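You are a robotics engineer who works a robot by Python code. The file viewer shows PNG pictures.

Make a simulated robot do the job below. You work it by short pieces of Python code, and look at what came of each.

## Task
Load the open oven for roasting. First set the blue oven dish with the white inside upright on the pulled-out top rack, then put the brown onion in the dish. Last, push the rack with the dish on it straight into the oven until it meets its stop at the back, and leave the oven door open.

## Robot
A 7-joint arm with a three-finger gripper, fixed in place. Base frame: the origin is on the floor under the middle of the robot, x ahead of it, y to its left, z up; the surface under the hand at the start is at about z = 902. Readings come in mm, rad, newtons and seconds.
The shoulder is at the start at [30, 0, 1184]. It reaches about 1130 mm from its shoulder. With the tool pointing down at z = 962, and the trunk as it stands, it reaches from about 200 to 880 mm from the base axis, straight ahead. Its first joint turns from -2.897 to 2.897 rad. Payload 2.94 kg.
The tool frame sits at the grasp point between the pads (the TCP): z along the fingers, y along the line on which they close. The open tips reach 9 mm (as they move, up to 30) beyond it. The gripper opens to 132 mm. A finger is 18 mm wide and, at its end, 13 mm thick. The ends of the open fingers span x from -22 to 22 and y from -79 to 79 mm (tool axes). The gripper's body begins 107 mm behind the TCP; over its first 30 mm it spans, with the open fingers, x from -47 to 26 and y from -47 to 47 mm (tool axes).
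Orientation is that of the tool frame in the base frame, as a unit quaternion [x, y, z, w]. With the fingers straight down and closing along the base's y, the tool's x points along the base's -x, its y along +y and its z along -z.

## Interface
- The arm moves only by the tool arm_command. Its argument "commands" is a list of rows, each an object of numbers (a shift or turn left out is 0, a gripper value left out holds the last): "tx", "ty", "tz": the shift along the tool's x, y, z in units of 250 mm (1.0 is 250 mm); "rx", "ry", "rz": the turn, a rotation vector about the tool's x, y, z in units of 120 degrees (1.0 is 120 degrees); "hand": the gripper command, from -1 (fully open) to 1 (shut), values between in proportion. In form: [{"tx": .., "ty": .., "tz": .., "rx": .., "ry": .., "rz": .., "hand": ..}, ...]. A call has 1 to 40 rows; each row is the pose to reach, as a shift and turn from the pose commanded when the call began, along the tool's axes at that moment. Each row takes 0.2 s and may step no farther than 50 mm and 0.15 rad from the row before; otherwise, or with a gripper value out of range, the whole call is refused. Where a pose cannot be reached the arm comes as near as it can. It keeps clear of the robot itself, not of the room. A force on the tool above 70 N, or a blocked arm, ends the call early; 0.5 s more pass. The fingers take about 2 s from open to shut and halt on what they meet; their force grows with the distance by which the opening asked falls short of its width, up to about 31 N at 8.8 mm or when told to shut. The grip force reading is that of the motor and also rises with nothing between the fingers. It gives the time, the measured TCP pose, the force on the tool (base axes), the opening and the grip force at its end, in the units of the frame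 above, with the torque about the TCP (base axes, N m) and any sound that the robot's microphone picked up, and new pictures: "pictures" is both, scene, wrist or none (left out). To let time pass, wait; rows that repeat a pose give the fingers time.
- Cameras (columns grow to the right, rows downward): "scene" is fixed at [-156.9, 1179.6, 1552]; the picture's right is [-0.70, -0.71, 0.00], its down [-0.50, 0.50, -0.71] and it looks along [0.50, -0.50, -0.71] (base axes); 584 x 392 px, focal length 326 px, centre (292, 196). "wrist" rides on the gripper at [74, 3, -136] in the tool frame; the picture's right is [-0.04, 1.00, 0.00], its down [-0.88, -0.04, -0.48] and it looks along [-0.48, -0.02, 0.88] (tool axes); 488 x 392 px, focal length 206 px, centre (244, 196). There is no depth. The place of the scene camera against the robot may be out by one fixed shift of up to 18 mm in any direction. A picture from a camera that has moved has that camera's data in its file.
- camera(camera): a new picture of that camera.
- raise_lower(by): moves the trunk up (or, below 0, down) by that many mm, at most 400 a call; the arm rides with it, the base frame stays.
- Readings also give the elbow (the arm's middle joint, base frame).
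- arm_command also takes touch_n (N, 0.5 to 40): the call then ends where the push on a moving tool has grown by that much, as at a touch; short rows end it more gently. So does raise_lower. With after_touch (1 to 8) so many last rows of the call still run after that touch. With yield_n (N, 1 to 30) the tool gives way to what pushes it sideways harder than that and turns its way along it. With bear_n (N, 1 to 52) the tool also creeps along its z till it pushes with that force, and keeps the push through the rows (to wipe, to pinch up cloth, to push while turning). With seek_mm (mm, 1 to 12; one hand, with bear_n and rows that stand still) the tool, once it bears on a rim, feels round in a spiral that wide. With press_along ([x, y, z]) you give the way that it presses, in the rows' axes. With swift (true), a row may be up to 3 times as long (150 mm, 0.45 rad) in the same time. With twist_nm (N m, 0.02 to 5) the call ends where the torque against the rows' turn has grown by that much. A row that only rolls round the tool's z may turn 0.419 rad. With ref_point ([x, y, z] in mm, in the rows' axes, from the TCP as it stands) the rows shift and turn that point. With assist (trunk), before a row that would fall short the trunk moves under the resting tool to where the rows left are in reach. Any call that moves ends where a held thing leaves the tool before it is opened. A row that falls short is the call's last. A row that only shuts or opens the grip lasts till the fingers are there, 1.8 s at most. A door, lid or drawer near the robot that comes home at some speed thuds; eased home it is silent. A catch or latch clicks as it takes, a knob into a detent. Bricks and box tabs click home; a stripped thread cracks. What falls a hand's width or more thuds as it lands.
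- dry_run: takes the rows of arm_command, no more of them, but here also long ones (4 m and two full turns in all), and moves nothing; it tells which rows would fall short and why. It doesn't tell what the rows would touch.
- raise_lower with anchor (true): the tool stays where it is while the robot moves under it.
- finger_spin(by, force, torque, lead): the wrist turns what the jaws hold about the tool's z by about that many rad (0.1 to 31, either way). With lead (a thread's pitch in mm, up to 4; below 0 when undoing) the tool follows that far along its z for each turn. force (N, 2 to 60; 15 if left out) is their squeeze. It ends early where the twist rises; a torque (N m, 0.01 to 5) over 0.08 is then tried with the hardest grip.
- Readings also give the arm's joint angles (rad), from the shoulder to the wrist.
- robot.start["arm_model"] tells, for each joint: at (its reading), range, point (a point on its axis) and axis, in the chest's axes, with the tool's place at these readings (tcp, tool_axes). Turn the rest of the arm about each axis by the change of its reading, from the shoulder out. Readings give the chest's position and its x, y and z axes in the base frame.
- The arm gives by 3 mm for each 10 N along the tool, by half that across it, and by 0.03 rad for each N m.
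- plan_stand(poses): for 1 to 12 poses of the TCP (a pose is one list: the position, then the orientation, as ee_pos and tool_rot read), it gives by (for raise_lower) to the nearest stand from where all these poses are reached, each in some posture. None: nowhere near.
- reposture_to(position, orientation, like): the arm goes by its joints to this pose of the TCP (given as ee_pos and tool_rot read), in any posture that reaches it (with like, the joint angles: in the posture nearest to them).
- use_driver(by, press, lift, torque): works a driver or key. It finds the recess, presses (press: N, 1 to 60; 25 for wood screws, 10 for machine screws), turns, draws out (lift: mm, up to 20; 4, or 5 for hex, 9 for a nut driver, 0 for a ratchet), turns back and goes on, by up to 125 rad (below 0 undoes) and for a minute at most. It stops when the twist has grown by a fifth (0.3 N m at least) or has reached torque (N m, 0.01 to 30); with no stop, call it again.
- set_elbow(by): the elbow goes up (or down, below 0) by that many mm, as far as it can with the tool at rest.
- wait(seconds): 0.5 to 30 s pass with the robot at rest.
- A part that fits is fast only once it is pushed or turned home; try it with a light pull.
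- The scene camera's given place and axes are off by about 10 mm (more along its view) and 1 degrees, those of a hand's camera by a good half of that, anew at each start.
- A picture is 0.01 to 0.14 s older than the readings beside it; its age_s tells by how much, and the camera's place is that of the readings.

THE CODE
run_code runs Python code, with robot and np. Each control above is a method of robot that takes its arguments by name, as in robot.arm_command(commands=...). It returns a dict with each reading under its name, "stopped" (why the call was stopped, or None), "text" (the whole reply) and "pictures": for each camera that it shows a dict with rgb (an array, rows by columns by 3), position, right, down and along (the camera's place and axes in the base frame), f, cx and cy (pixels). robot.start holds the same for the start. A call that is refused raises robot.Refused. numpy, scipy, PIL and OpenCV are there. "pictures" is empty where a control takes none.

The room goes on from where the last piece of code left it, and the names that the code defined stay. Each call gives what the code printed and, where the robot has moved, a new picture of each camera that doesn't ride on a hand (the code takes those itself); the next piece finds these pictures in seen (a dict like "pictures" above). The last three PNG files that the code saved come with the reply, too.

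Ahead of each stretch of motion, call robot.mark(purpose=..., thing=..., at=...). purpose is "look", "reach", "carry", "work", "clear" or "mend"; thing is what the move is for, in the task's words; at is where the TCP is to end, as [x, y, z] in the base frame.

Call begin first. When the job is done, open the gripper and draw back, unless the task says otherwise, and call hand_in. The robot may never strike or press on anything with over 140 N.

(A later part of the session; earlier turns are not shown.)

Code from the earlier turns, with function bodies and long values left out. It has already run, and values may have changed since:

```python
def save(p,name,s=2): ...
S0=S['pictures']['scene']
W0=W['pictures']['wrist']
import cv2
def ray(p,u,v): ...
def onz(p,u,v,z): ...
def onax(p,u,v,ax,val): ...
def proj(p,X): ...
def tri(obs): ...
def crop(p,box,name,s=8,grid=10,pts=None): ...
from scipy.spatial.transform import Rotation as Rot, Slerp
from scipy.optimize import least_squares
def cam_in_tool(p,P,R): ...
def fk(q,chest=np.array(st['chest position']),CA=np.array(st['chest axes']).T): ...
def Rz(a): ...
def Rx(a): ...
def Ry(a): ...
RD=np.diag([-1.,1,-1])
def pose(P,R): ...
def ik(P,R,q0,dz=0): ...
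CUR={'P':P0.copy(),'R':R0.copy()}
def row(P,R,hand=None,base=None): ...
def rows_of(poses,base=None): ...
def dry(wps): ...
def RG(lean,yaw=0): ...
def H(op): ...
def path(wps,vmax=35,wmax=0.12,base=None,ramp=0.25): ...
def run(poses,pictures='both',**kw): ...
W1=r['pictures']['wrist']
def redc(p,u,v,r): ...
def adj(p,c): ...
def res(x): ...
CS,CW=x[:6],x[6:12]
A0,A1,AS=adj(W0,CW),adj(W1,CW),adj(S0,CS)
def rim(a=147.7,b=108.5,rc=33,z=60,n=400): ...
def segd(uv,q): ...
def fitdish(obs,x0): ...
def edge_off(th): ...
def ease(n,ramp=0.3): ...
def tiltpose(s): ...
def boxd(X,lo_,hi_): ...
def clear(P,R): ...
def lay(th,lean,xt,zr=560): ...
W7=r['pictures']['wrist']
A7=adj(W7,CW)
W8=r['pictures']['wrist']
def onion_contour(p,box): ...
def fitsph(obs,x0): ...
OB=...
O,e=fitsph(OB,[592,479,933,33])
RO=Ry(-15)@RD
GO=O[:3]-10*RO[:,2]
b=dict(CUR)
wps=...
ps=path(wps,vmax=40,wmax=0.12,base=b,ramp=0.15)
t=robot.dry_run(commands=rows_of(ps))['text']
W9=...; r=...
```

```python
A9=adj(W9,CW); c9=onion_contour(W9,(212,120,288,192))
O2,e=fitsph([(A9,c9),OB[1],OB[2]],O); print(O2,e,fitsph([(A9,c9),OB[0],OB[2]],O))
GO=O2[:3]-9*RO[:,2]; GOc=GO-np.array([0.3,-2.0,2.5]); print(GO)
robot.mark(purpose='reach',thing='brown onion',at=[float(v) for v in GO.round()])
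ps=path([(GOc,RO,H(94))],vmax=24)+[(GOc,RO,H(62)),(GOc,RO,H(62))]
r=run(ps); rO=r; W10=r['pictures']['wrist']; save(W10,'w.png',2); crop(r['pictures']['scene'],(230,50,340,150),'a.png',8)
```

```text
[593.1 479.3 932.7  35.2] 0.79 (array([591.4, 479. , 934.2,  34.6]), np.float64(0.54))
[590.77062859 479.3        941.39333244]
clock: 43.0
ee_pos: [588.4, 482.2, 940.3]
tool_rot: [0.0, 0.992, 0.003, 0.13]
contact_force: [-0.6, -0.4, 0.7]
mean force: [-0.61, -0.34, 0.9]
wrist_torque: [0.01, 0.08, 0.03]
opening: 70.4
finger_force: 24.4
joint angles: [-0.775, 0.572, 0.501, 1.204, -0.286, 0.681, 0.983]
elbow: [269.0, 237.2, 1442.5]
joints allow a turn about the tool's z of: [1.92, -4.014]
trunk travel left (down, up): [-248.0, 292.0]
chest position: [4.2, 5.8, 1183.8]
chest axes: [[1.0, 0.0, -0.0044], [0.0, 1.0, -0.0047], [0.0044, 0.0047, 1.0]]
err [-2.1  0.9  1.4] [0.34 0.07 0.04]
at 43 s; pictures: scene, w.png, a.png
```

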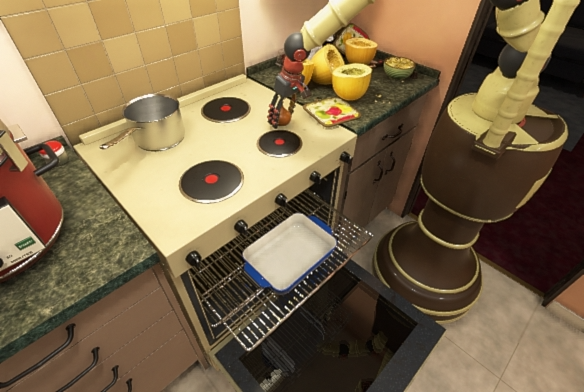

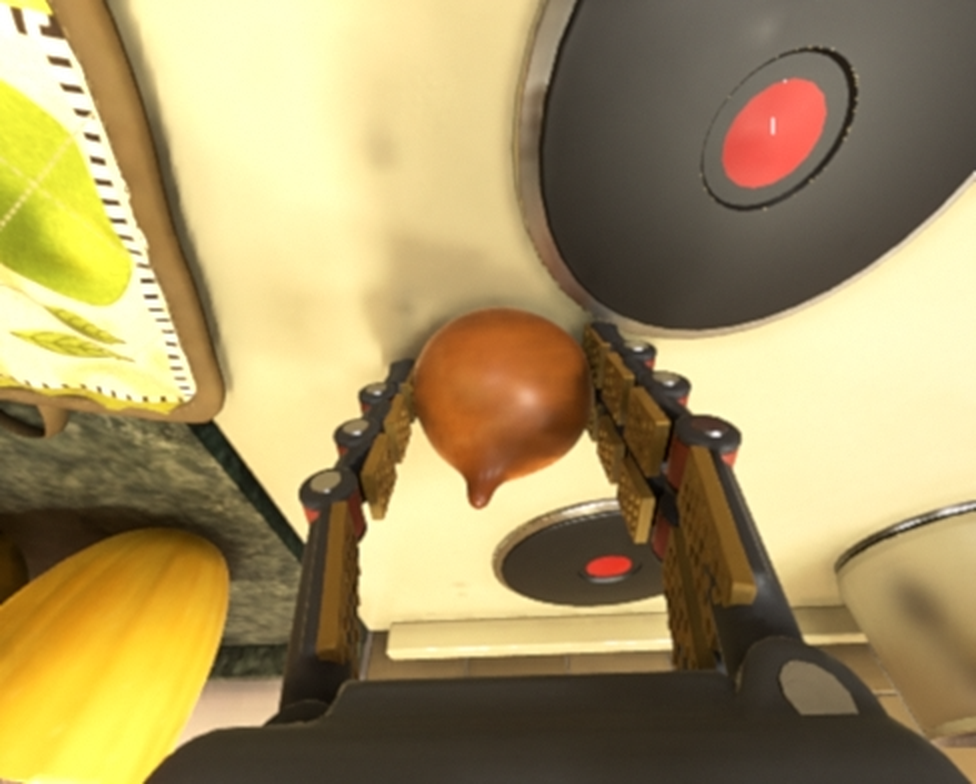

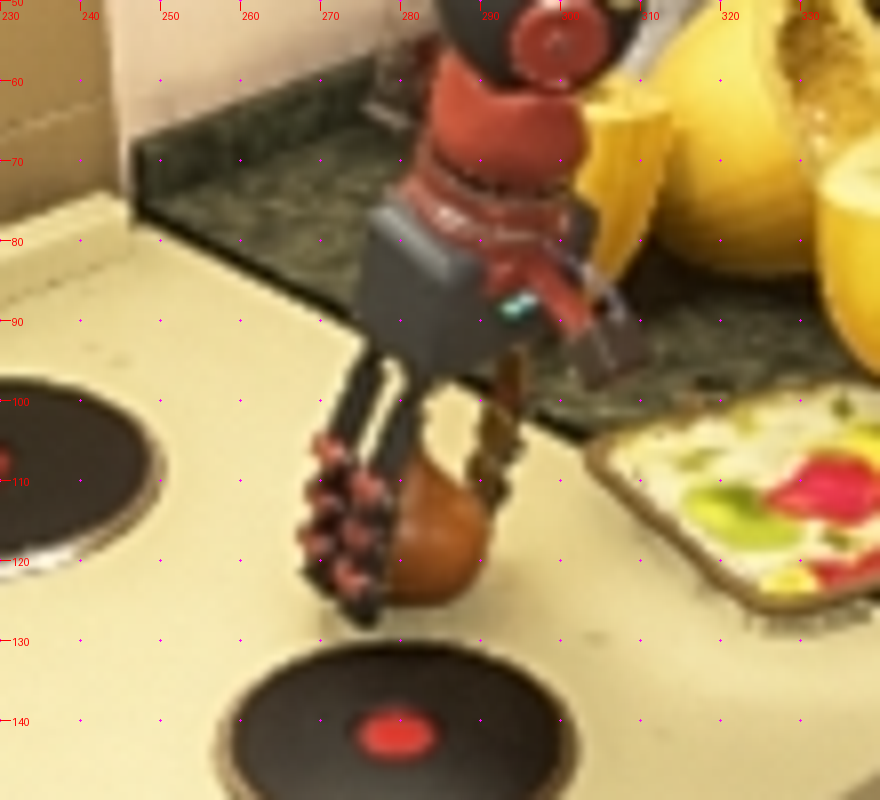

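```python
hO=H(62)
wps=[((545,495,1000),RO,hO),((330,610,1005),RO,hO),((250,670,915),RO,hO),((256,698,780),RO,hO),((301,703,612),RO,hO)]
ps=path(wps,vmax=38,ramp=0.18); t=robot.dry_run(commands=rows_of(ps+[((304,703,594),RO,hO)]))['text']; print(len(ps),t); print([p[0].round().tolist() for p in ps])
if t.startswith('every'):
    robot.mark(purpose='carry',thing='brown onion',at=[304,705,602])
    r=run(ps,pictures='none')
    if not r['stopped']:
        r=run(path([((303,703,595),RO,hO)],vmax=2.5,ramp=0.05),touch_n=2.5)
    rP=r; W11=robot.camera(camera='wrist')['pictures']['wrist']; save(W11,'w.png',3); crop(robot.camera(camera='scene')['pictures']['scene'],(200,150,390,340),'a.png',6)
```

```text
25 every row is in reach
[[588.0, 482.0, 943.0], [582.0, 483.0, 956.0], [570.0, 487.0, 977.0], [552.0, 492.0, 998.0], [525.0, 503.0, 1001.0], [494.0, 517.0, 1003.0], [458.0, 535.0, 1004.0], [422.0, 555.0, 1004.0], [386.0, 575.0, 1005.0], [353.0, 595.0, 1005.0], [325.0, 613.0, 1005.0], [296.0, 631.0, 990.0], [269.0, 650.0, 962.0], [252.0, 665.0, 928.0], [250.0, 676.0, 897.0], [251.0, 686.0, 861.0], [253.0, 693.0, 822.0], [256.0, 698.0, 784.0], [260.0, 700.0, 748.0], [267.0, 701.0, 712.0], [278.0, 702.0, 676.0], [287.0, 703.0, 648.0], [295.0, 703.0, 628.0], [299.0, 703.0, 616.0], [301.0, 703.0, 612.0]]
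clock: 48.4
ee_pos: [302.7, 703.8, 613.7]
tool_rot: [0.001, 0.991, 0.0, 0.131]
contact_force: [0.5, -1.4, -2.3]
wrist_torque: [0.01, 0.03, -0.01]
opening: 70.4
finger_force: 24.2
joint angles: [-1.288, 1.285, 0.454, 0.703, -0.421, 0.658, 1.618]
elbow: [151.1, 409.9, 1167.1]
joints allow a turn about the tool's z of: [1.396, -4.538]
trunk travel left (down, up): [-248.0, 292.0]
chest position: [2.3, 8.9, 1183.1]
chest axes: [[1.0, 0.0, -0.0026], [0.0, 1.0, -0.0075], [0.0026, 0.0075, 1.0]]
err [1.7 0.8 1.7] [ 0.01 -0.06 -0.11]
clock: 50.5
ee_pos: [303.2, 703.7, 601.0]
tool_rot: [0.0, 0.991, 0.001, 0.131]
contact_force: [0.2, 0.1, -1.7]
wrist_torque: [-0.01, 0.04, -0.01]
opening: 70.4
finger_force: 24.7
joint angles: [-1.29, 1.321, 0.442, 0.677, -0.419, 0.66, 1.618]
elbow: [148.9, 412.2, 1153.2]
joints allow a turn about the tool's z of: [1.396, -4.538]
trunk travel left (down, up): [-248.0, 292.0]
chest position: [2.1, 8.8, 1183.1]
chest axes: [[1.0, 0.0, -0.0025], [0.0, 1.0, -0.0073], [0.0025, 0.0073, 1.0]]
stopped in row 8: the force on the tool changed by as much as was asked; the commanded pose now lies on the row's line, as far along as the tool got
err [0.2 0.7 6. ] [ 0.11 -0.06  0.01]
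at 51 s; pictures: scene, w.png, a.png
```

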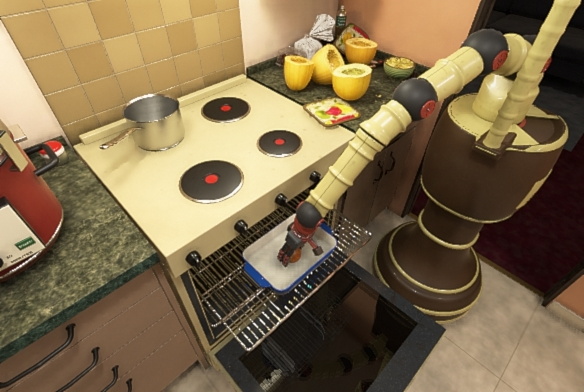

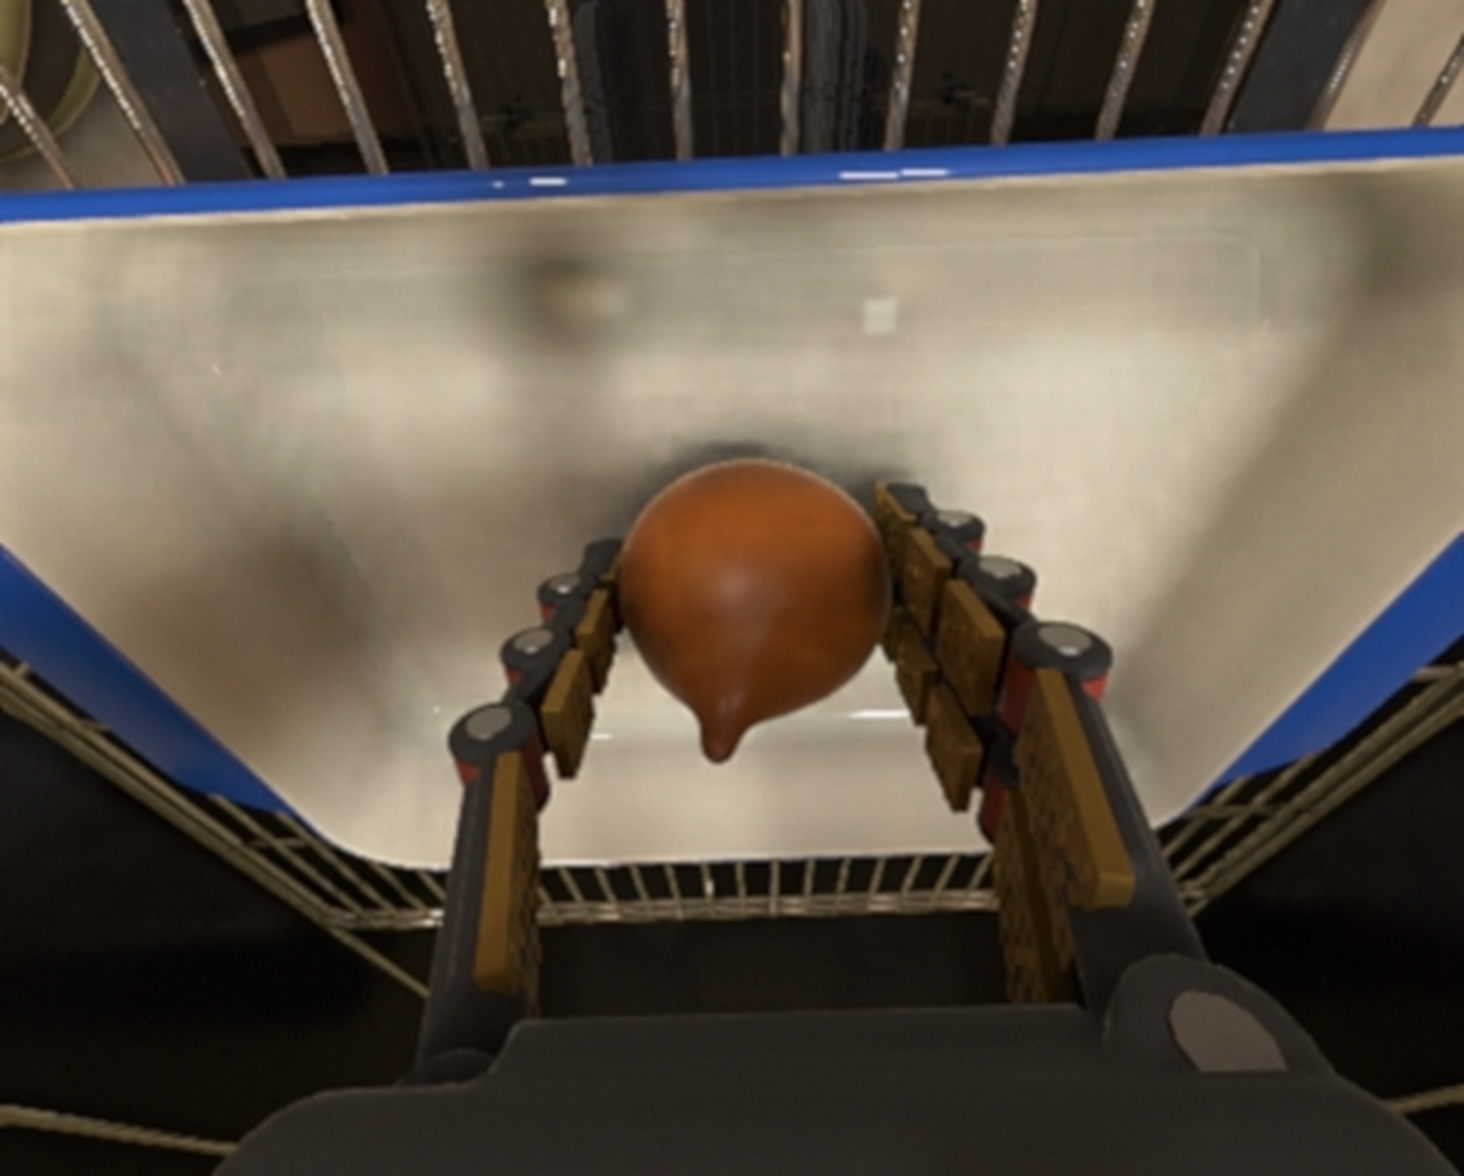

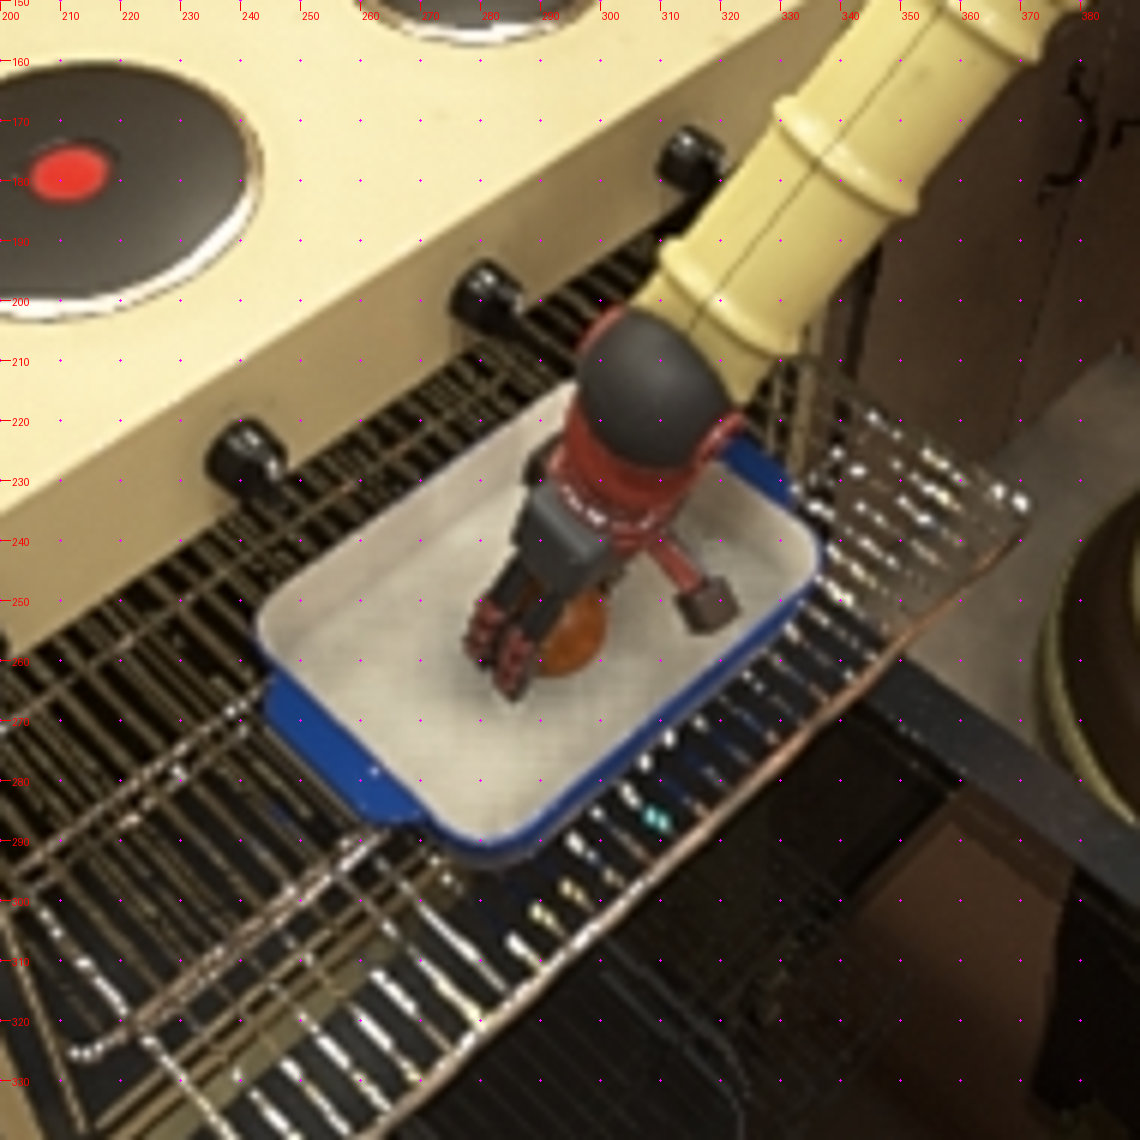

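```python
CUR['P']=np.array([302.4,703,600.]); CUR['R']=RO
REF=np.array([-25.5,6.5,12])
def RPit(a): return Ry(-a)@RD
def pushpose(xb,pit,zb=553,yb=705):
    R=RPit(pit); return (np.array([xb,yb,zb])-R@REF,R,1.0)
def pit_of(xb): return float(np.interp(xb,[151,165,400,450],[-8,-6,34,42]))
b=dict(CUR); b['h']=H(90)
wps=[((262,702,662),RPit(12),H(84)),((195,700,675),RPit(2),H(40)),((138,699,640),RPit(-7),H(10)),pushpose(151,-8)]
ps=path(wps,vmax=26,base=b,ramp=0.2); t=robot.dry_run(commands=rows_of(ps+[pushpose(x_,pit_of(x_)) for x_ in range(165,451,15)]))['text']; print(len(ps),t); print([p[0].round().tolist() for p in ps])
if t.startswith('every'):
    robot.mark(purpose='clear',thing='brown onion',at=[262,702,662])
    run([(CUR['P'],CUR['R'],H(90))],pictures='none')
    robot.mark(purpose='reach',thing='top rack',at=[float(v) for v in ps[-1][0].round()])
    r=run(ps); rQ=r; W12=r['pictures']['wrist']; save(W12,'w.png',3); crop(r['pictures']['scene'],(200,150,390,340),'a.png',6)
```

```text
14 every row is in reach
[[301.0, 703.0, 605.0], [295.0, 703.0, 620.0], [284.0, 703.0, 642.0], [268.0, 702.0, 659.0], [248.0, 702.0, 667.0], [222.0, 701.0, 673.0], [196.0, 700.0, 675.0], [171.0, 700.0, 669.0], [148.0, 699.0, 653.0], [136.0, 699.0, 635.0], [131.0, 699.0, 613.0], [128.0, 699.0, 590.0], [127.0, 699.0, 574.0], [127.0, 698.0, 568.0]]
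clock: 51.5
ee_pos: [304.4, 705.5, 601.0]
tool_rot: [0.0, 0.991, 0.0, 0.13]
contact_force: [0.0, -0.6, -0.1]
mean force: [-0.04, 0.29, -0.17]
wrist_torque: [0.01, -0.01, -0.01]
opening: 89.5
finger_force: 0.0
joint angles: [-1.288, 1.326, 0.436, 0.674, -0.415, 0.663, 1.613]
elbow: [150.8, 410.1, 1152.4]
joints allow a turn about the tool's z of: [1.396, -4.538]
trunk travel left (down, up): [-248.0, 292.0]
chest position: [2.1, 8.6, 1183.1]
chest axes: [[1.0, 0.0, -0.0024], [0.0, 1.0, -0.0072], [0.0024, 0.0072, 1.0]]
err [2.  2.5 1. ] [0.   0.05 0.  ]
clock: 54.7
ee_pos: [128.7, 699.6, 569.8]
tool_rot: [0.0, 0.998, 0.001, -0.066]
contact_force: [1.0, 0.2, -0.1]
wrist_torque: [0.0, 0.01, 0.03]
opening: 0.0
finger_force: 26.1
joint angles: [-1.382, 1.332, 0.45, 0.728, 0.213, 0.66, 1.211]
elbow: [109.4, 419.8, 1151.4]
joints allow a turn about the tool's z of: [1.745, -4.189]
trunk travel left (down, up): [-248.0, 292.0]
chest position: [1.6, 8.4, 1182.1]
chest axes: [[1.0, 0.0, -0.0017], [0.0, 1.0, -0.0072], [0.0017, 0.0072, 1.0]]
err [1.3 1.1 1.4] [ 0.11 -0.43 -0.01]
at 55 s; pictures: scene, w.png, a.png
```

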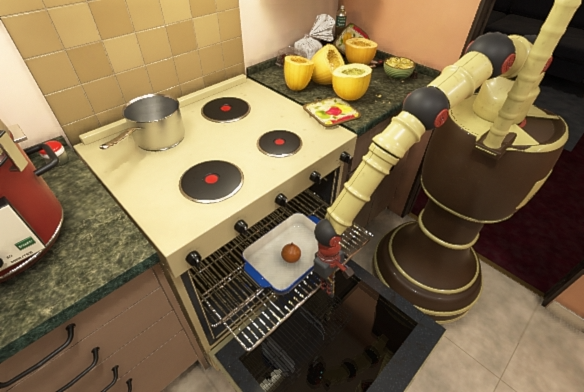

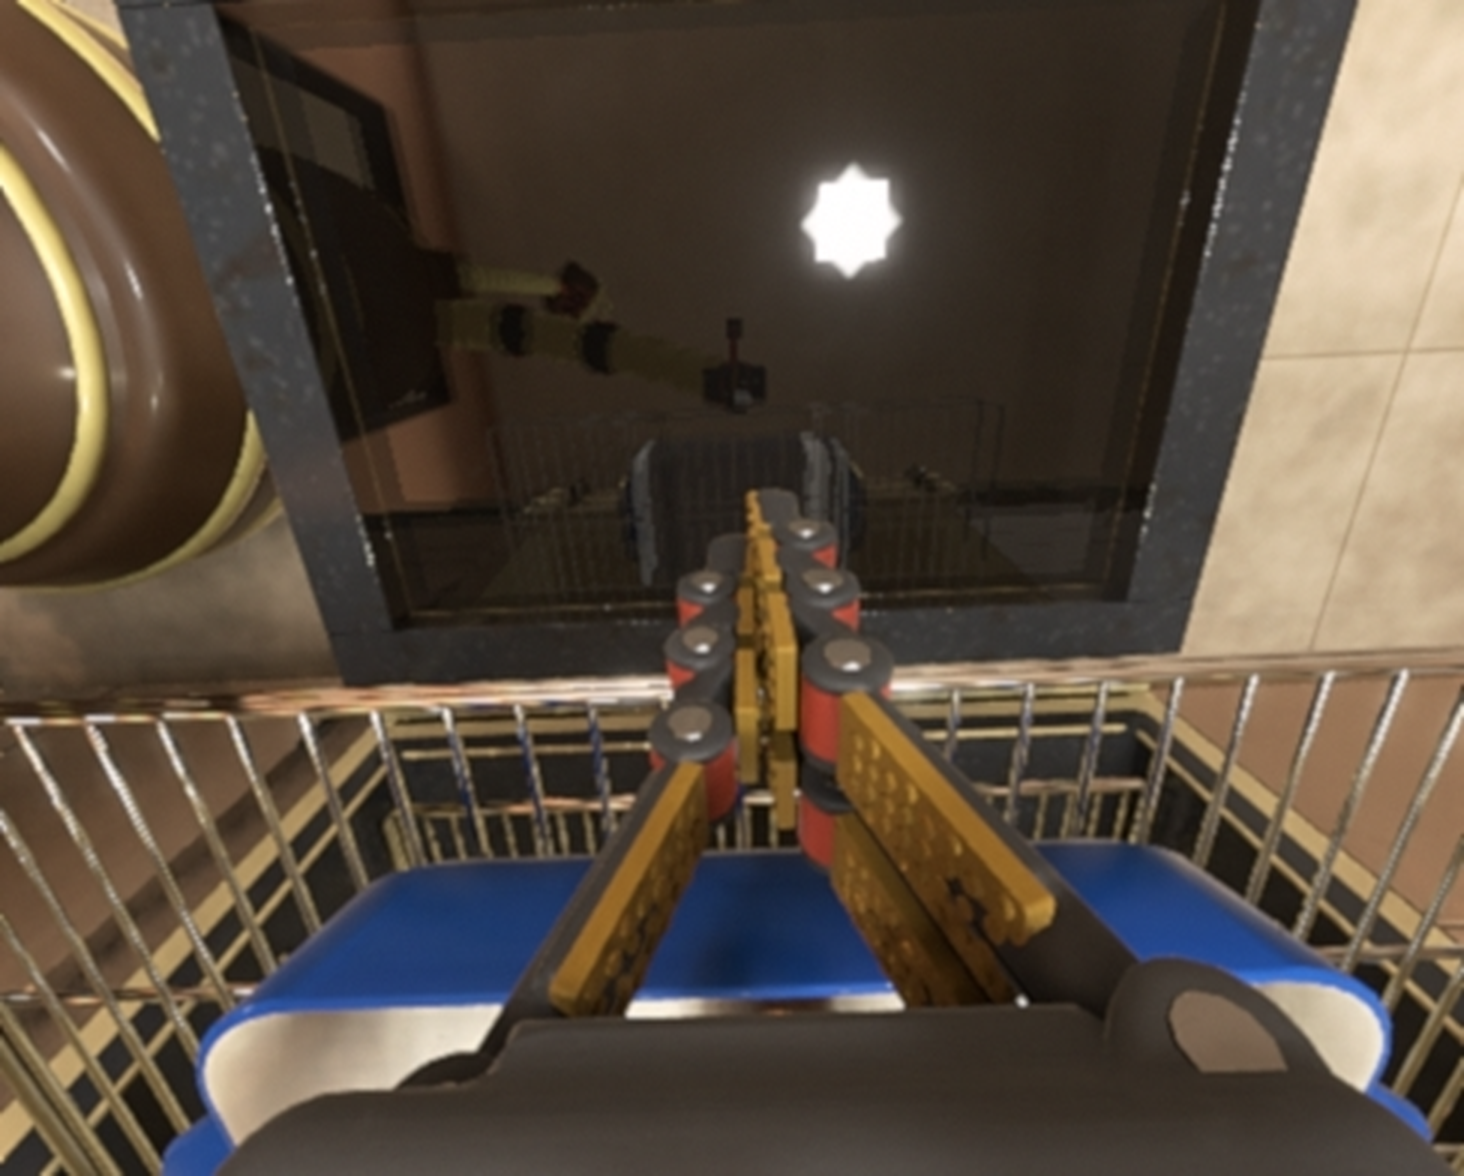

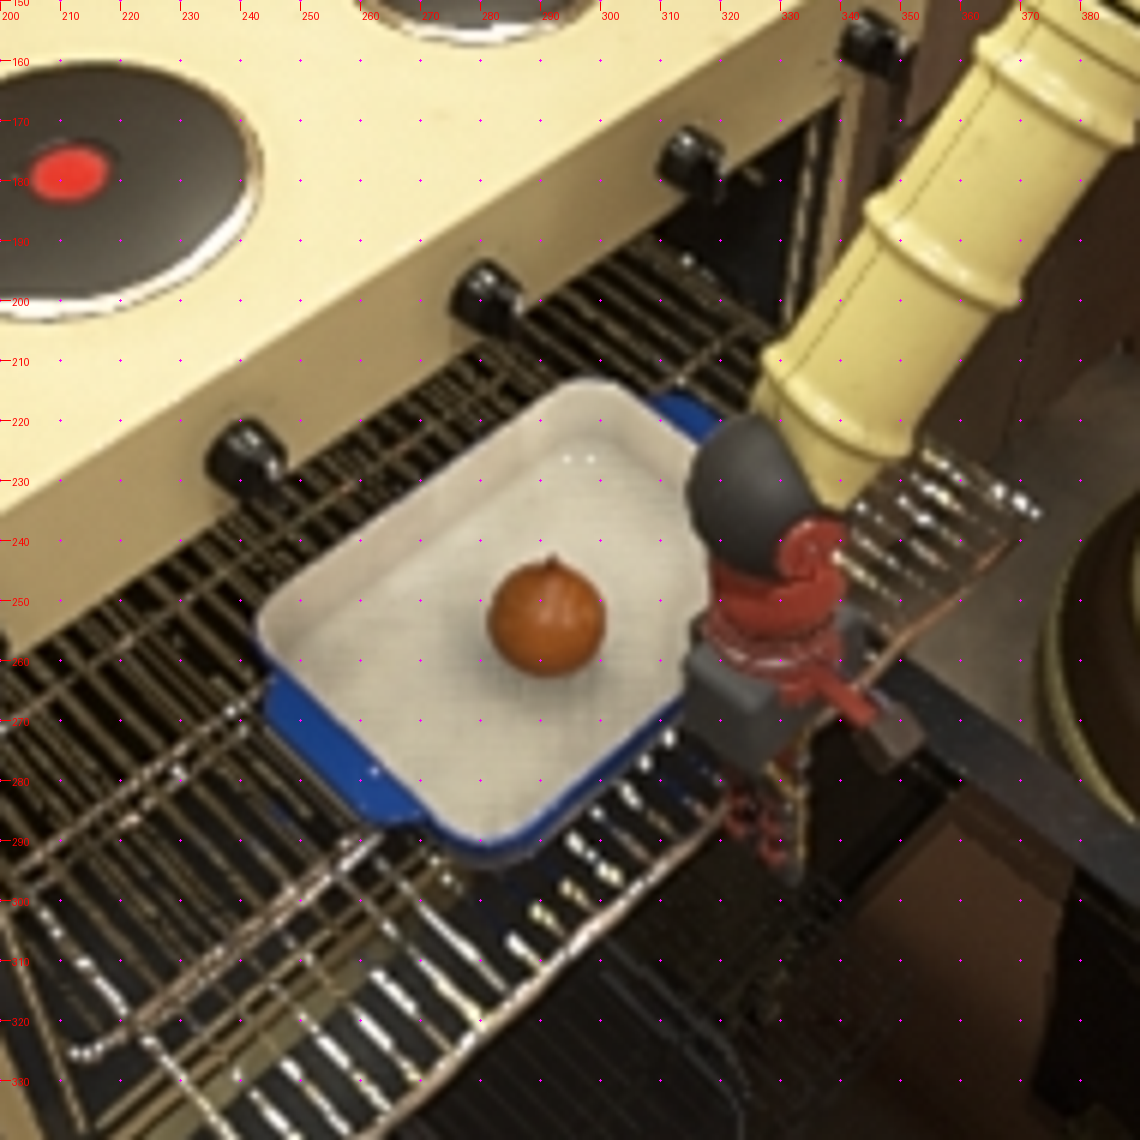

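```python
A12=adj(W12,CW); print([onax(A12,u/3,v/3,0,163).round() for u,v in [(100,707),(600,690),(950,673),(1400,657)]])
ps=[pushpose(x_,pit_of(x_),552) for x_ in 151+(365-151)*ease(26,0.25)]
robot.mark(purpose='work',thing='top rack',at=[float(v) for v in pushpose(410,pit_of(410))[0].round()])
r=run(ps); rR=r; W13=r['pictures']['wrist']; save(W13,'w.png',3); crop(r['pictures']['scene'],(170,150,390,370),'a.png',6)
```

```text
[array([163., 493., 550.]), array([163., 651., 552.]), array([163., 758., 550.]), array([163., 894., 551.])]
clock: 60.1
ee_pos: [338.9, 699.4, 550.4]
tool_rot: [0.001, 0.971, 0.0, 0.241]
contact_force: [-0.7, -0.2, -1.5]
wrist_torque: [-0.02, 0.06, -0.03]
opening: 0.0
finger_force: 25.2
joint angles: [-1.316, 1.499, 0.433, 0.508, -0.763, 0.716, 1.909]
elbow: [134.2, 403.7, 1082.6]
joints allow a turn about the tool's z of: [1.222, -4.887]
trunk travel left (down, up): [-248.0, 292.0]
chest position: [1.7, 8.4, 1183.2]
chest axes: [[1.0, 0.0, -0.0023], [0.0, 1.0, -0.0072], [0.0023, 0.0072, 1.0]]
err [ 2.   0.9 -0.2] [ 0.03  0.16 -0.11]
at 61 s; pictures: scene, w.png, a.png
```

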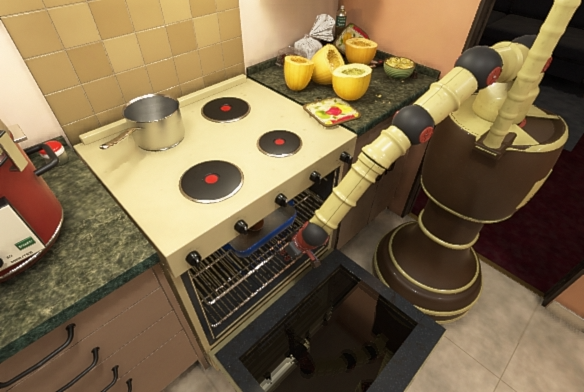

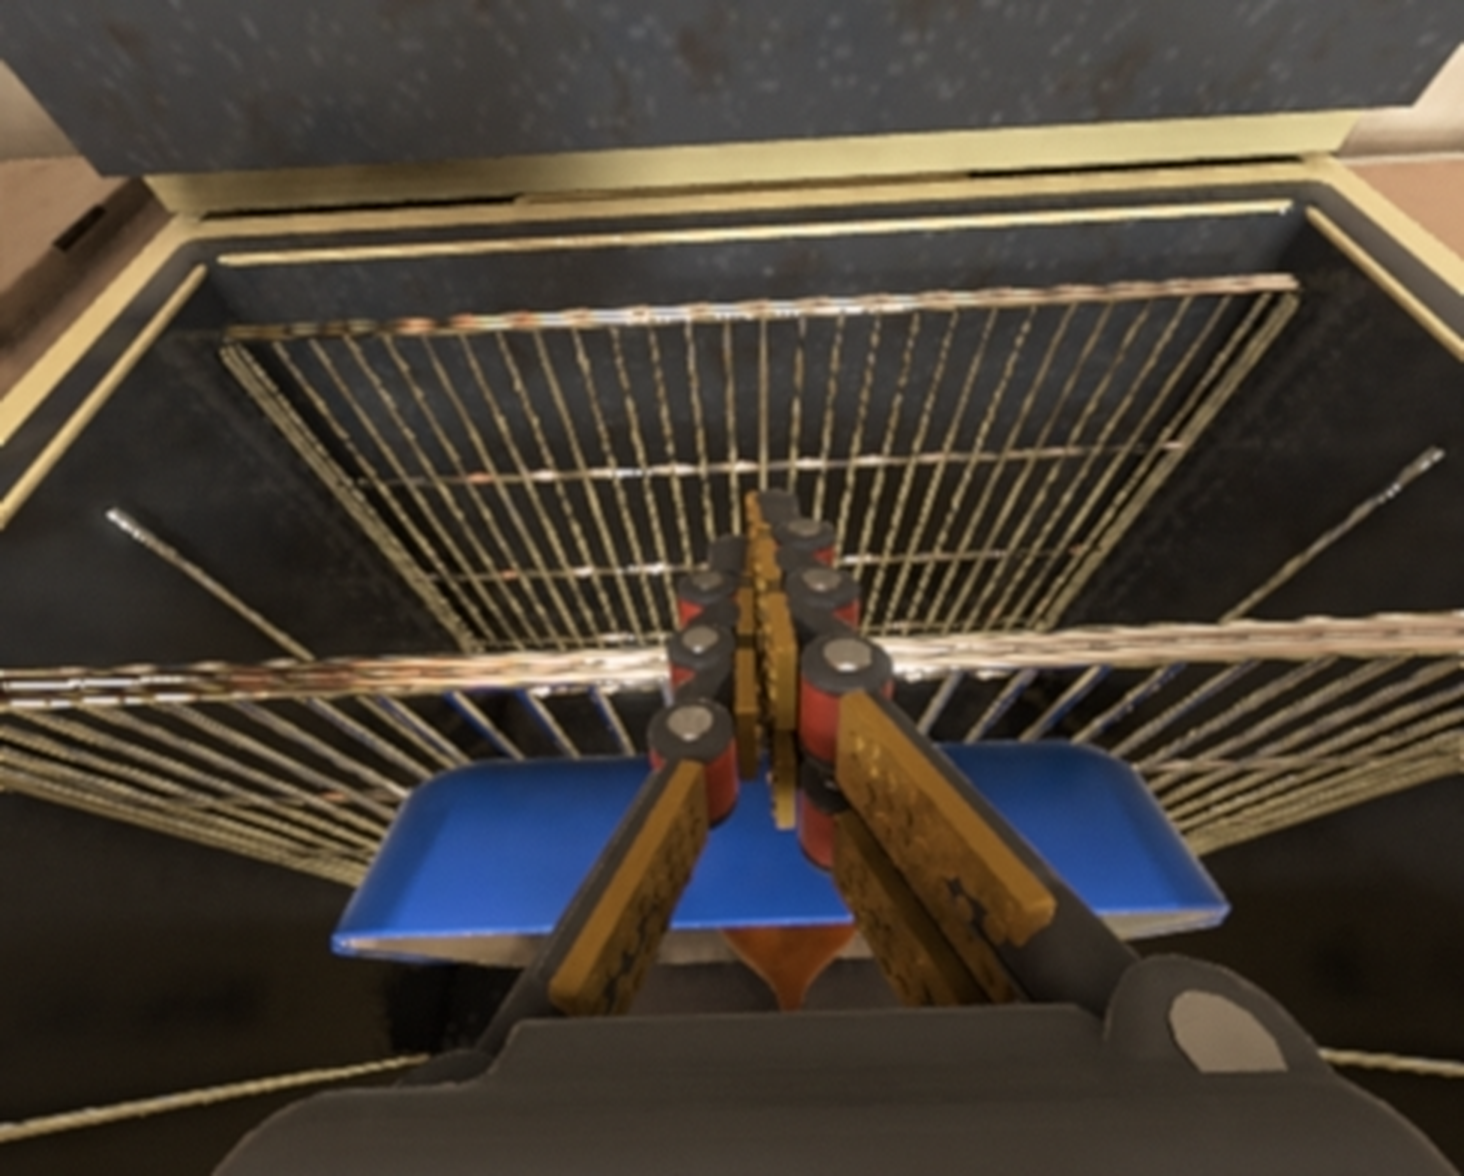

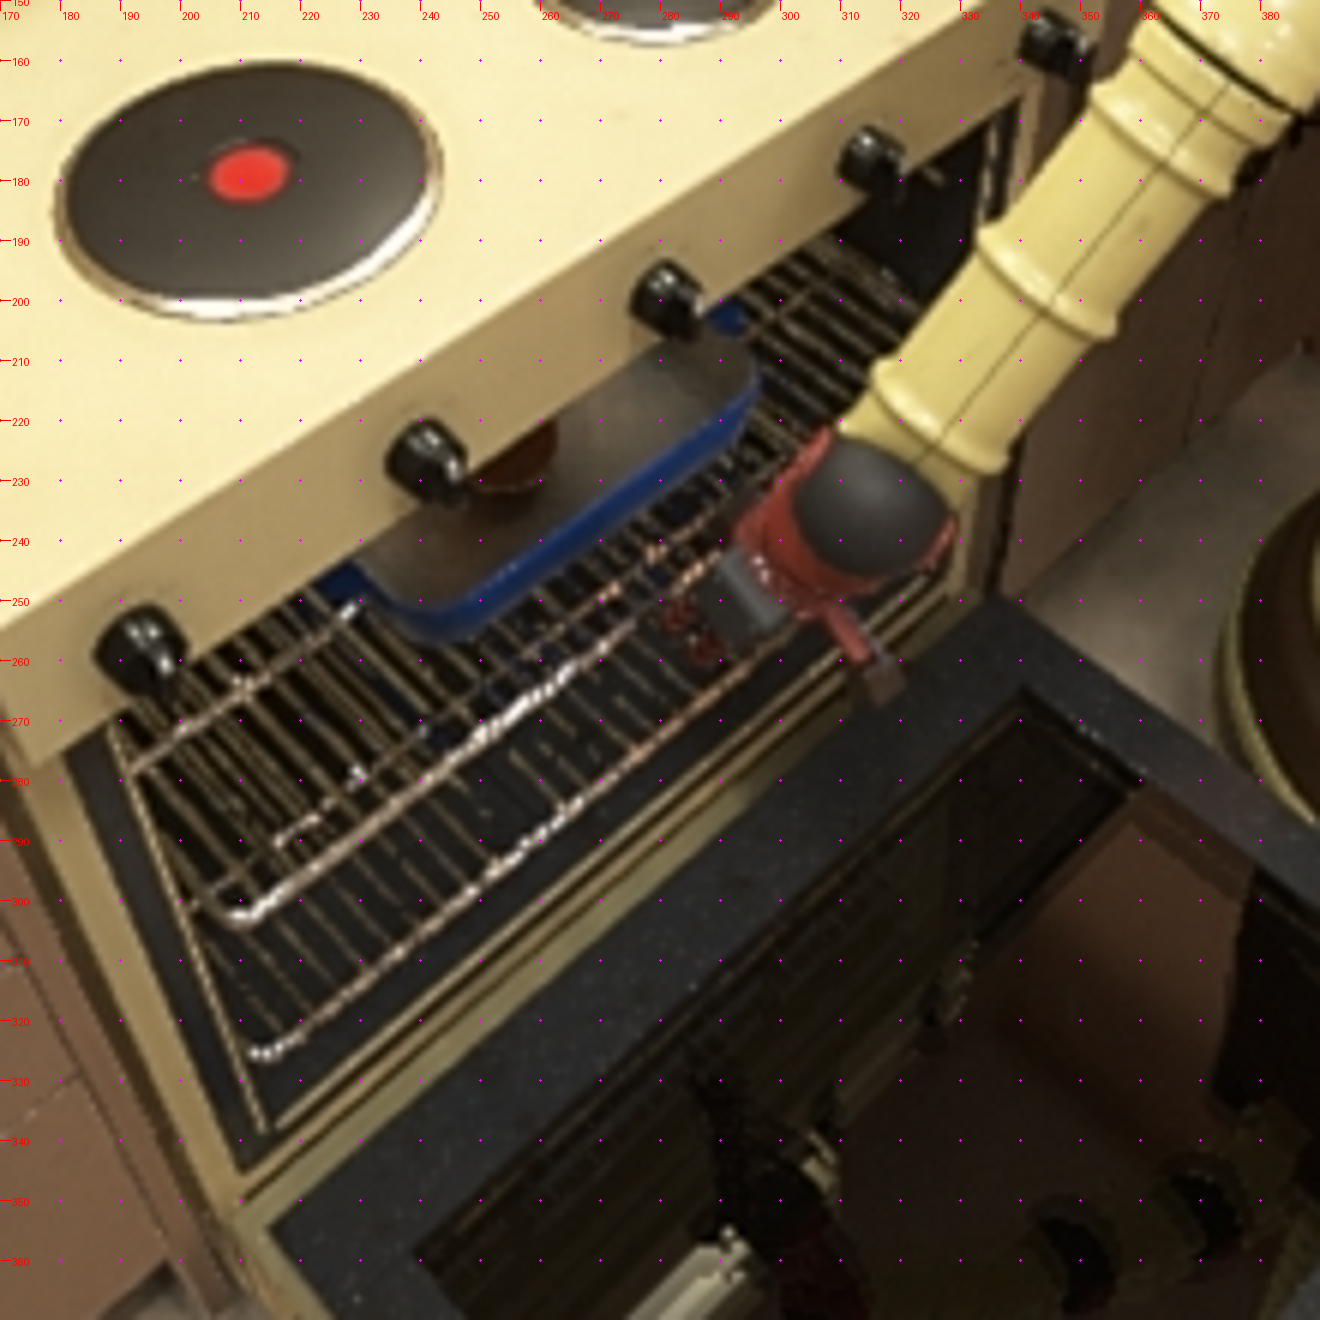

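```python
A13=adj(W13,CW); print('lower rack front',tri([(A13,1297/3,283/3),(AS,212,325.5)]))
def pit2(xb): return float(np.interp(xb,[165,400,470],[-6,34,47]))
ps=[pushpose(x_,pit2(x_),552) for x_ in np.arange(369,466,4.0)]
t=robot.dry_run(commands=rows_of(ps))['text']; print(len(ps),t)
if t.startswith('every'):
    robot.mark(purpose='work',thing='top rack',at=[float(v) for v in pushpose(425,pit2(425))[0].round()])
    r=run(ps,touch_n=14); rS=r; W14=r['pictures']['wrist']; save(W14,'w.png',3); crop(r['pictures']['scene'],(170,150,390,370),'a.png',6)
    print('bar at',np.array(r['ee_pos'])+Rot.from_quat(r['tool_rot']).as_matrix()@REF)
```

```text
lower rack front (array([ 415.2, 1019.3,  305.3]), [3.6, 3.6])
25 every row is in reach
clock: 64.1
ee_pos: [379.4, 700.6, 546.2]
tool_rot: [-0.001, 0.95, 0.004, 0.311]
contact_force: [-5.0, 2.0, -3.0]
wrist_torque: [-0.01, 0.11, 0.04]
opening: 0.0
finger_force: 26.0
joint angles: [-1.306, 1.599, 0.407, 0.396, -0.939, 0.784, 2.009]
elbow: [138.5, 395.7, 1043.4]
joints allow a turn about the tool's z of: [1.047, -5.061]
trunk travel left (down, up): [-248.0, 292.0]
chest position: [2.8, 9.5, 1183.2]
chest axes: [[1.0, -0.0004, -0.0021], [0.0004, 1.0, -0.0076], [0.0021, 0.0076, 1.0]]
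stopped in row 14: the force on the tool changed by as much as was asked; the commanded pose now lies on the row's line, as far along as the tool got
err [-59.3   2.1   4.2] [0.38 9.82 0.29]
bar at [407.03098381 707.18351264 551.64849475]
at 64 s; pictures: scene, w.png, a.png
```

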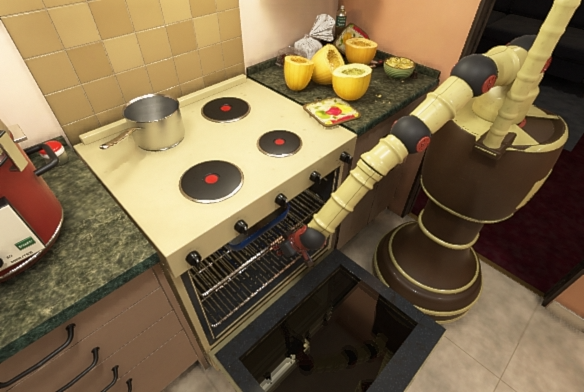

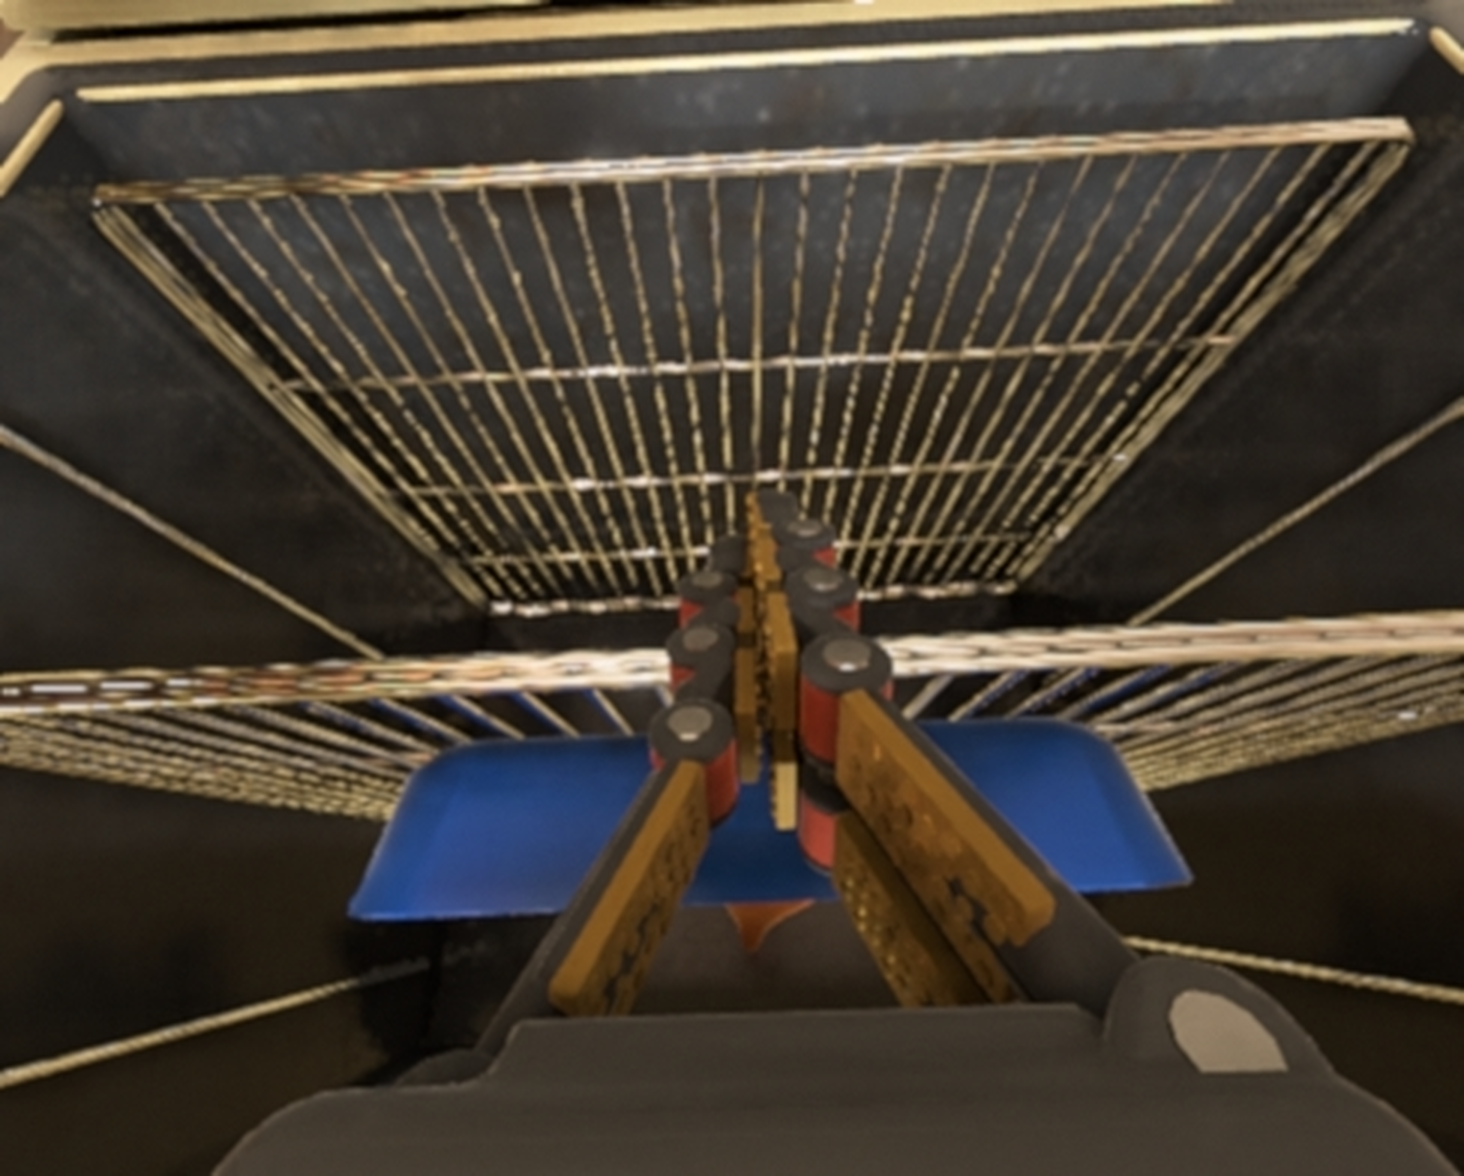

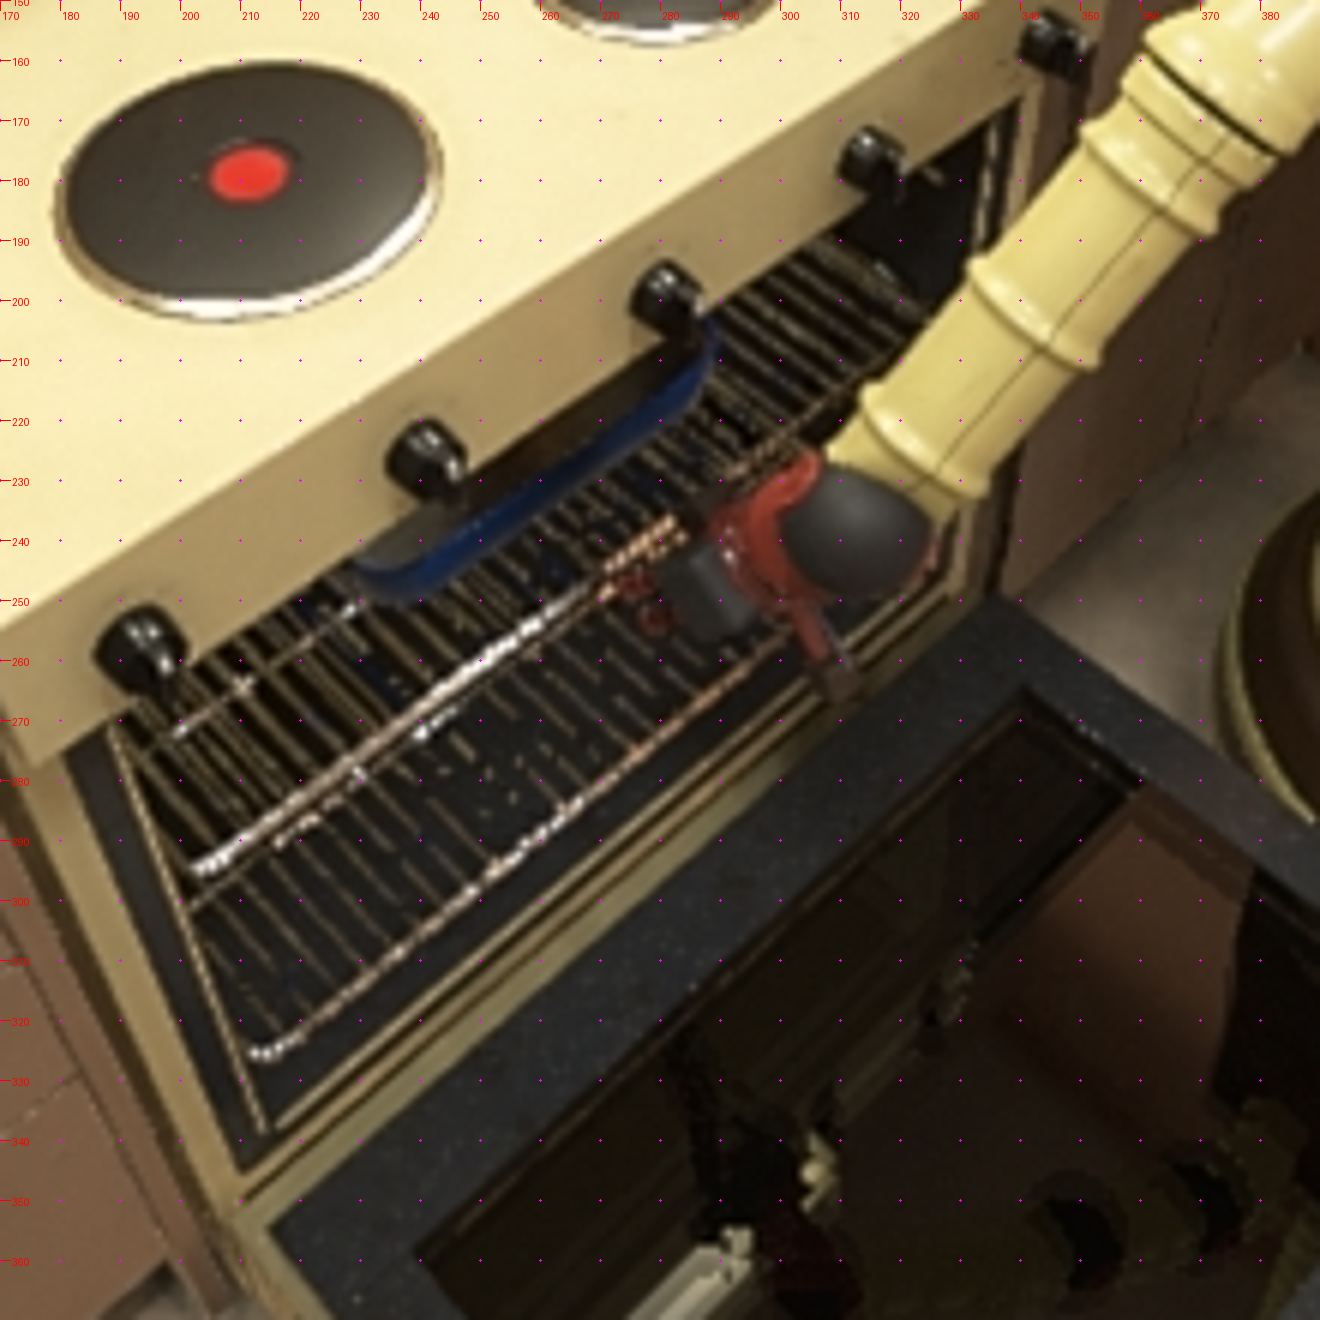

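```python
A14=adj(W14,CW)
for A,a,b_ in [(A14,(97,197),(1410,128)),(A13,(224,335),(1297,283))]:
    for z in (310,320,330,340):
        p1,p2=onz(A,a[0]/3,a[1]/3,z),onz(A,b_[0]/3,b_[1]/3,z); print(z,p1.round(),p2.round(),round(p2[1]-p1[1]))
print('top bar scene',onz(AS,230,276.5,553).round(),onz(AS,255,256.5,553).round(),'lower bar scene',[onz(AS,240,306,z).round() for z in (320,330)])
print('lower back',onz(A14,600/3,605/3,325).round(),'wall corner',onax(A14,487/3,625/3,1,385).round())
```

```text
310 [409. 403. 310.] [ 406. 1013.  310.] 610
320 [403. 412. 320.] [ 400. 1002.  320.] 590
330 [397. 422. 330.] [394. 992. 330.] 570
340 [391. 432. 340.] [388. 981. 340.] 549
310 [409. 402. 310.] [ 408. 1014.  310.] 611
320 [403. 411. 320.] [ 402. 1004.  320.] 593
330 [396. 420. 330.] [396. 994. 330.] 574
340 [390. 429. 340.] [389. 984. 340.] 555
top bar scene [405. 907. 553.] [409. 790. 553.] lower bar scene [array([401., 894., 320.]), array([396., 896., 330.])]
lower back [867. 541. 325.] wall corner [935. 385. 315.]
at 64 s; pictures: none, as the robot has not moved
```

```python
wps=[((335,700,553),RPit(29),H(8)),((205,680,690),RPit(6),-1.0)]
ps=path(wps,vmax=24,ramp=0.25); t=robot.dry_run(commands=rows_of(ps))['text']; print(len(ps),t)
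if t.startswith('every'):
    robot.mark(purpose='clear',thing='top rack',at=[205,680,690])
    r=run(ps); W15=r['pictures']['wrist']; save(W15,'w.png',3); crop(r['pictures']['scene'],(170,150,390,370),'a.png',6); save(r['pictures']['scene'],'s.png',2)
```

```text
14 every row is in reach
clock: 67.5
ee_pos: [201.1, 680.6, 690.0]
tool_rot: [0.001, 0.998, -0.002, 0.063]
contact_force: [0.6, 1.0, -1.2]
wrist_torque: [0.0, -0.01, -0.02]
opening: 132.2
finger_force: 0.0
joint angles: [-1.372, 0.986, 0.572, 0.948, -0.215, 0.62, 1.55]
elbow: [108.3, 401.1, 1268.7]
joints allow a turn about the tool's z of: [1.396, -4.538]
trunk travel left (down, up): [-248.0, 292.0]
chest position: [2.4, 8.5, 1183.4]
chest axes: [[1.0, 0.0, -0.0018], [0.0, 1.0, -0.007], [0.0018, 0.007, 1.0]]
err [-3.9  0.6  0. ] [-0.22 -1.22 -0.13]
at 67 s; pictures: scene, w.png, a.png, s.png
```

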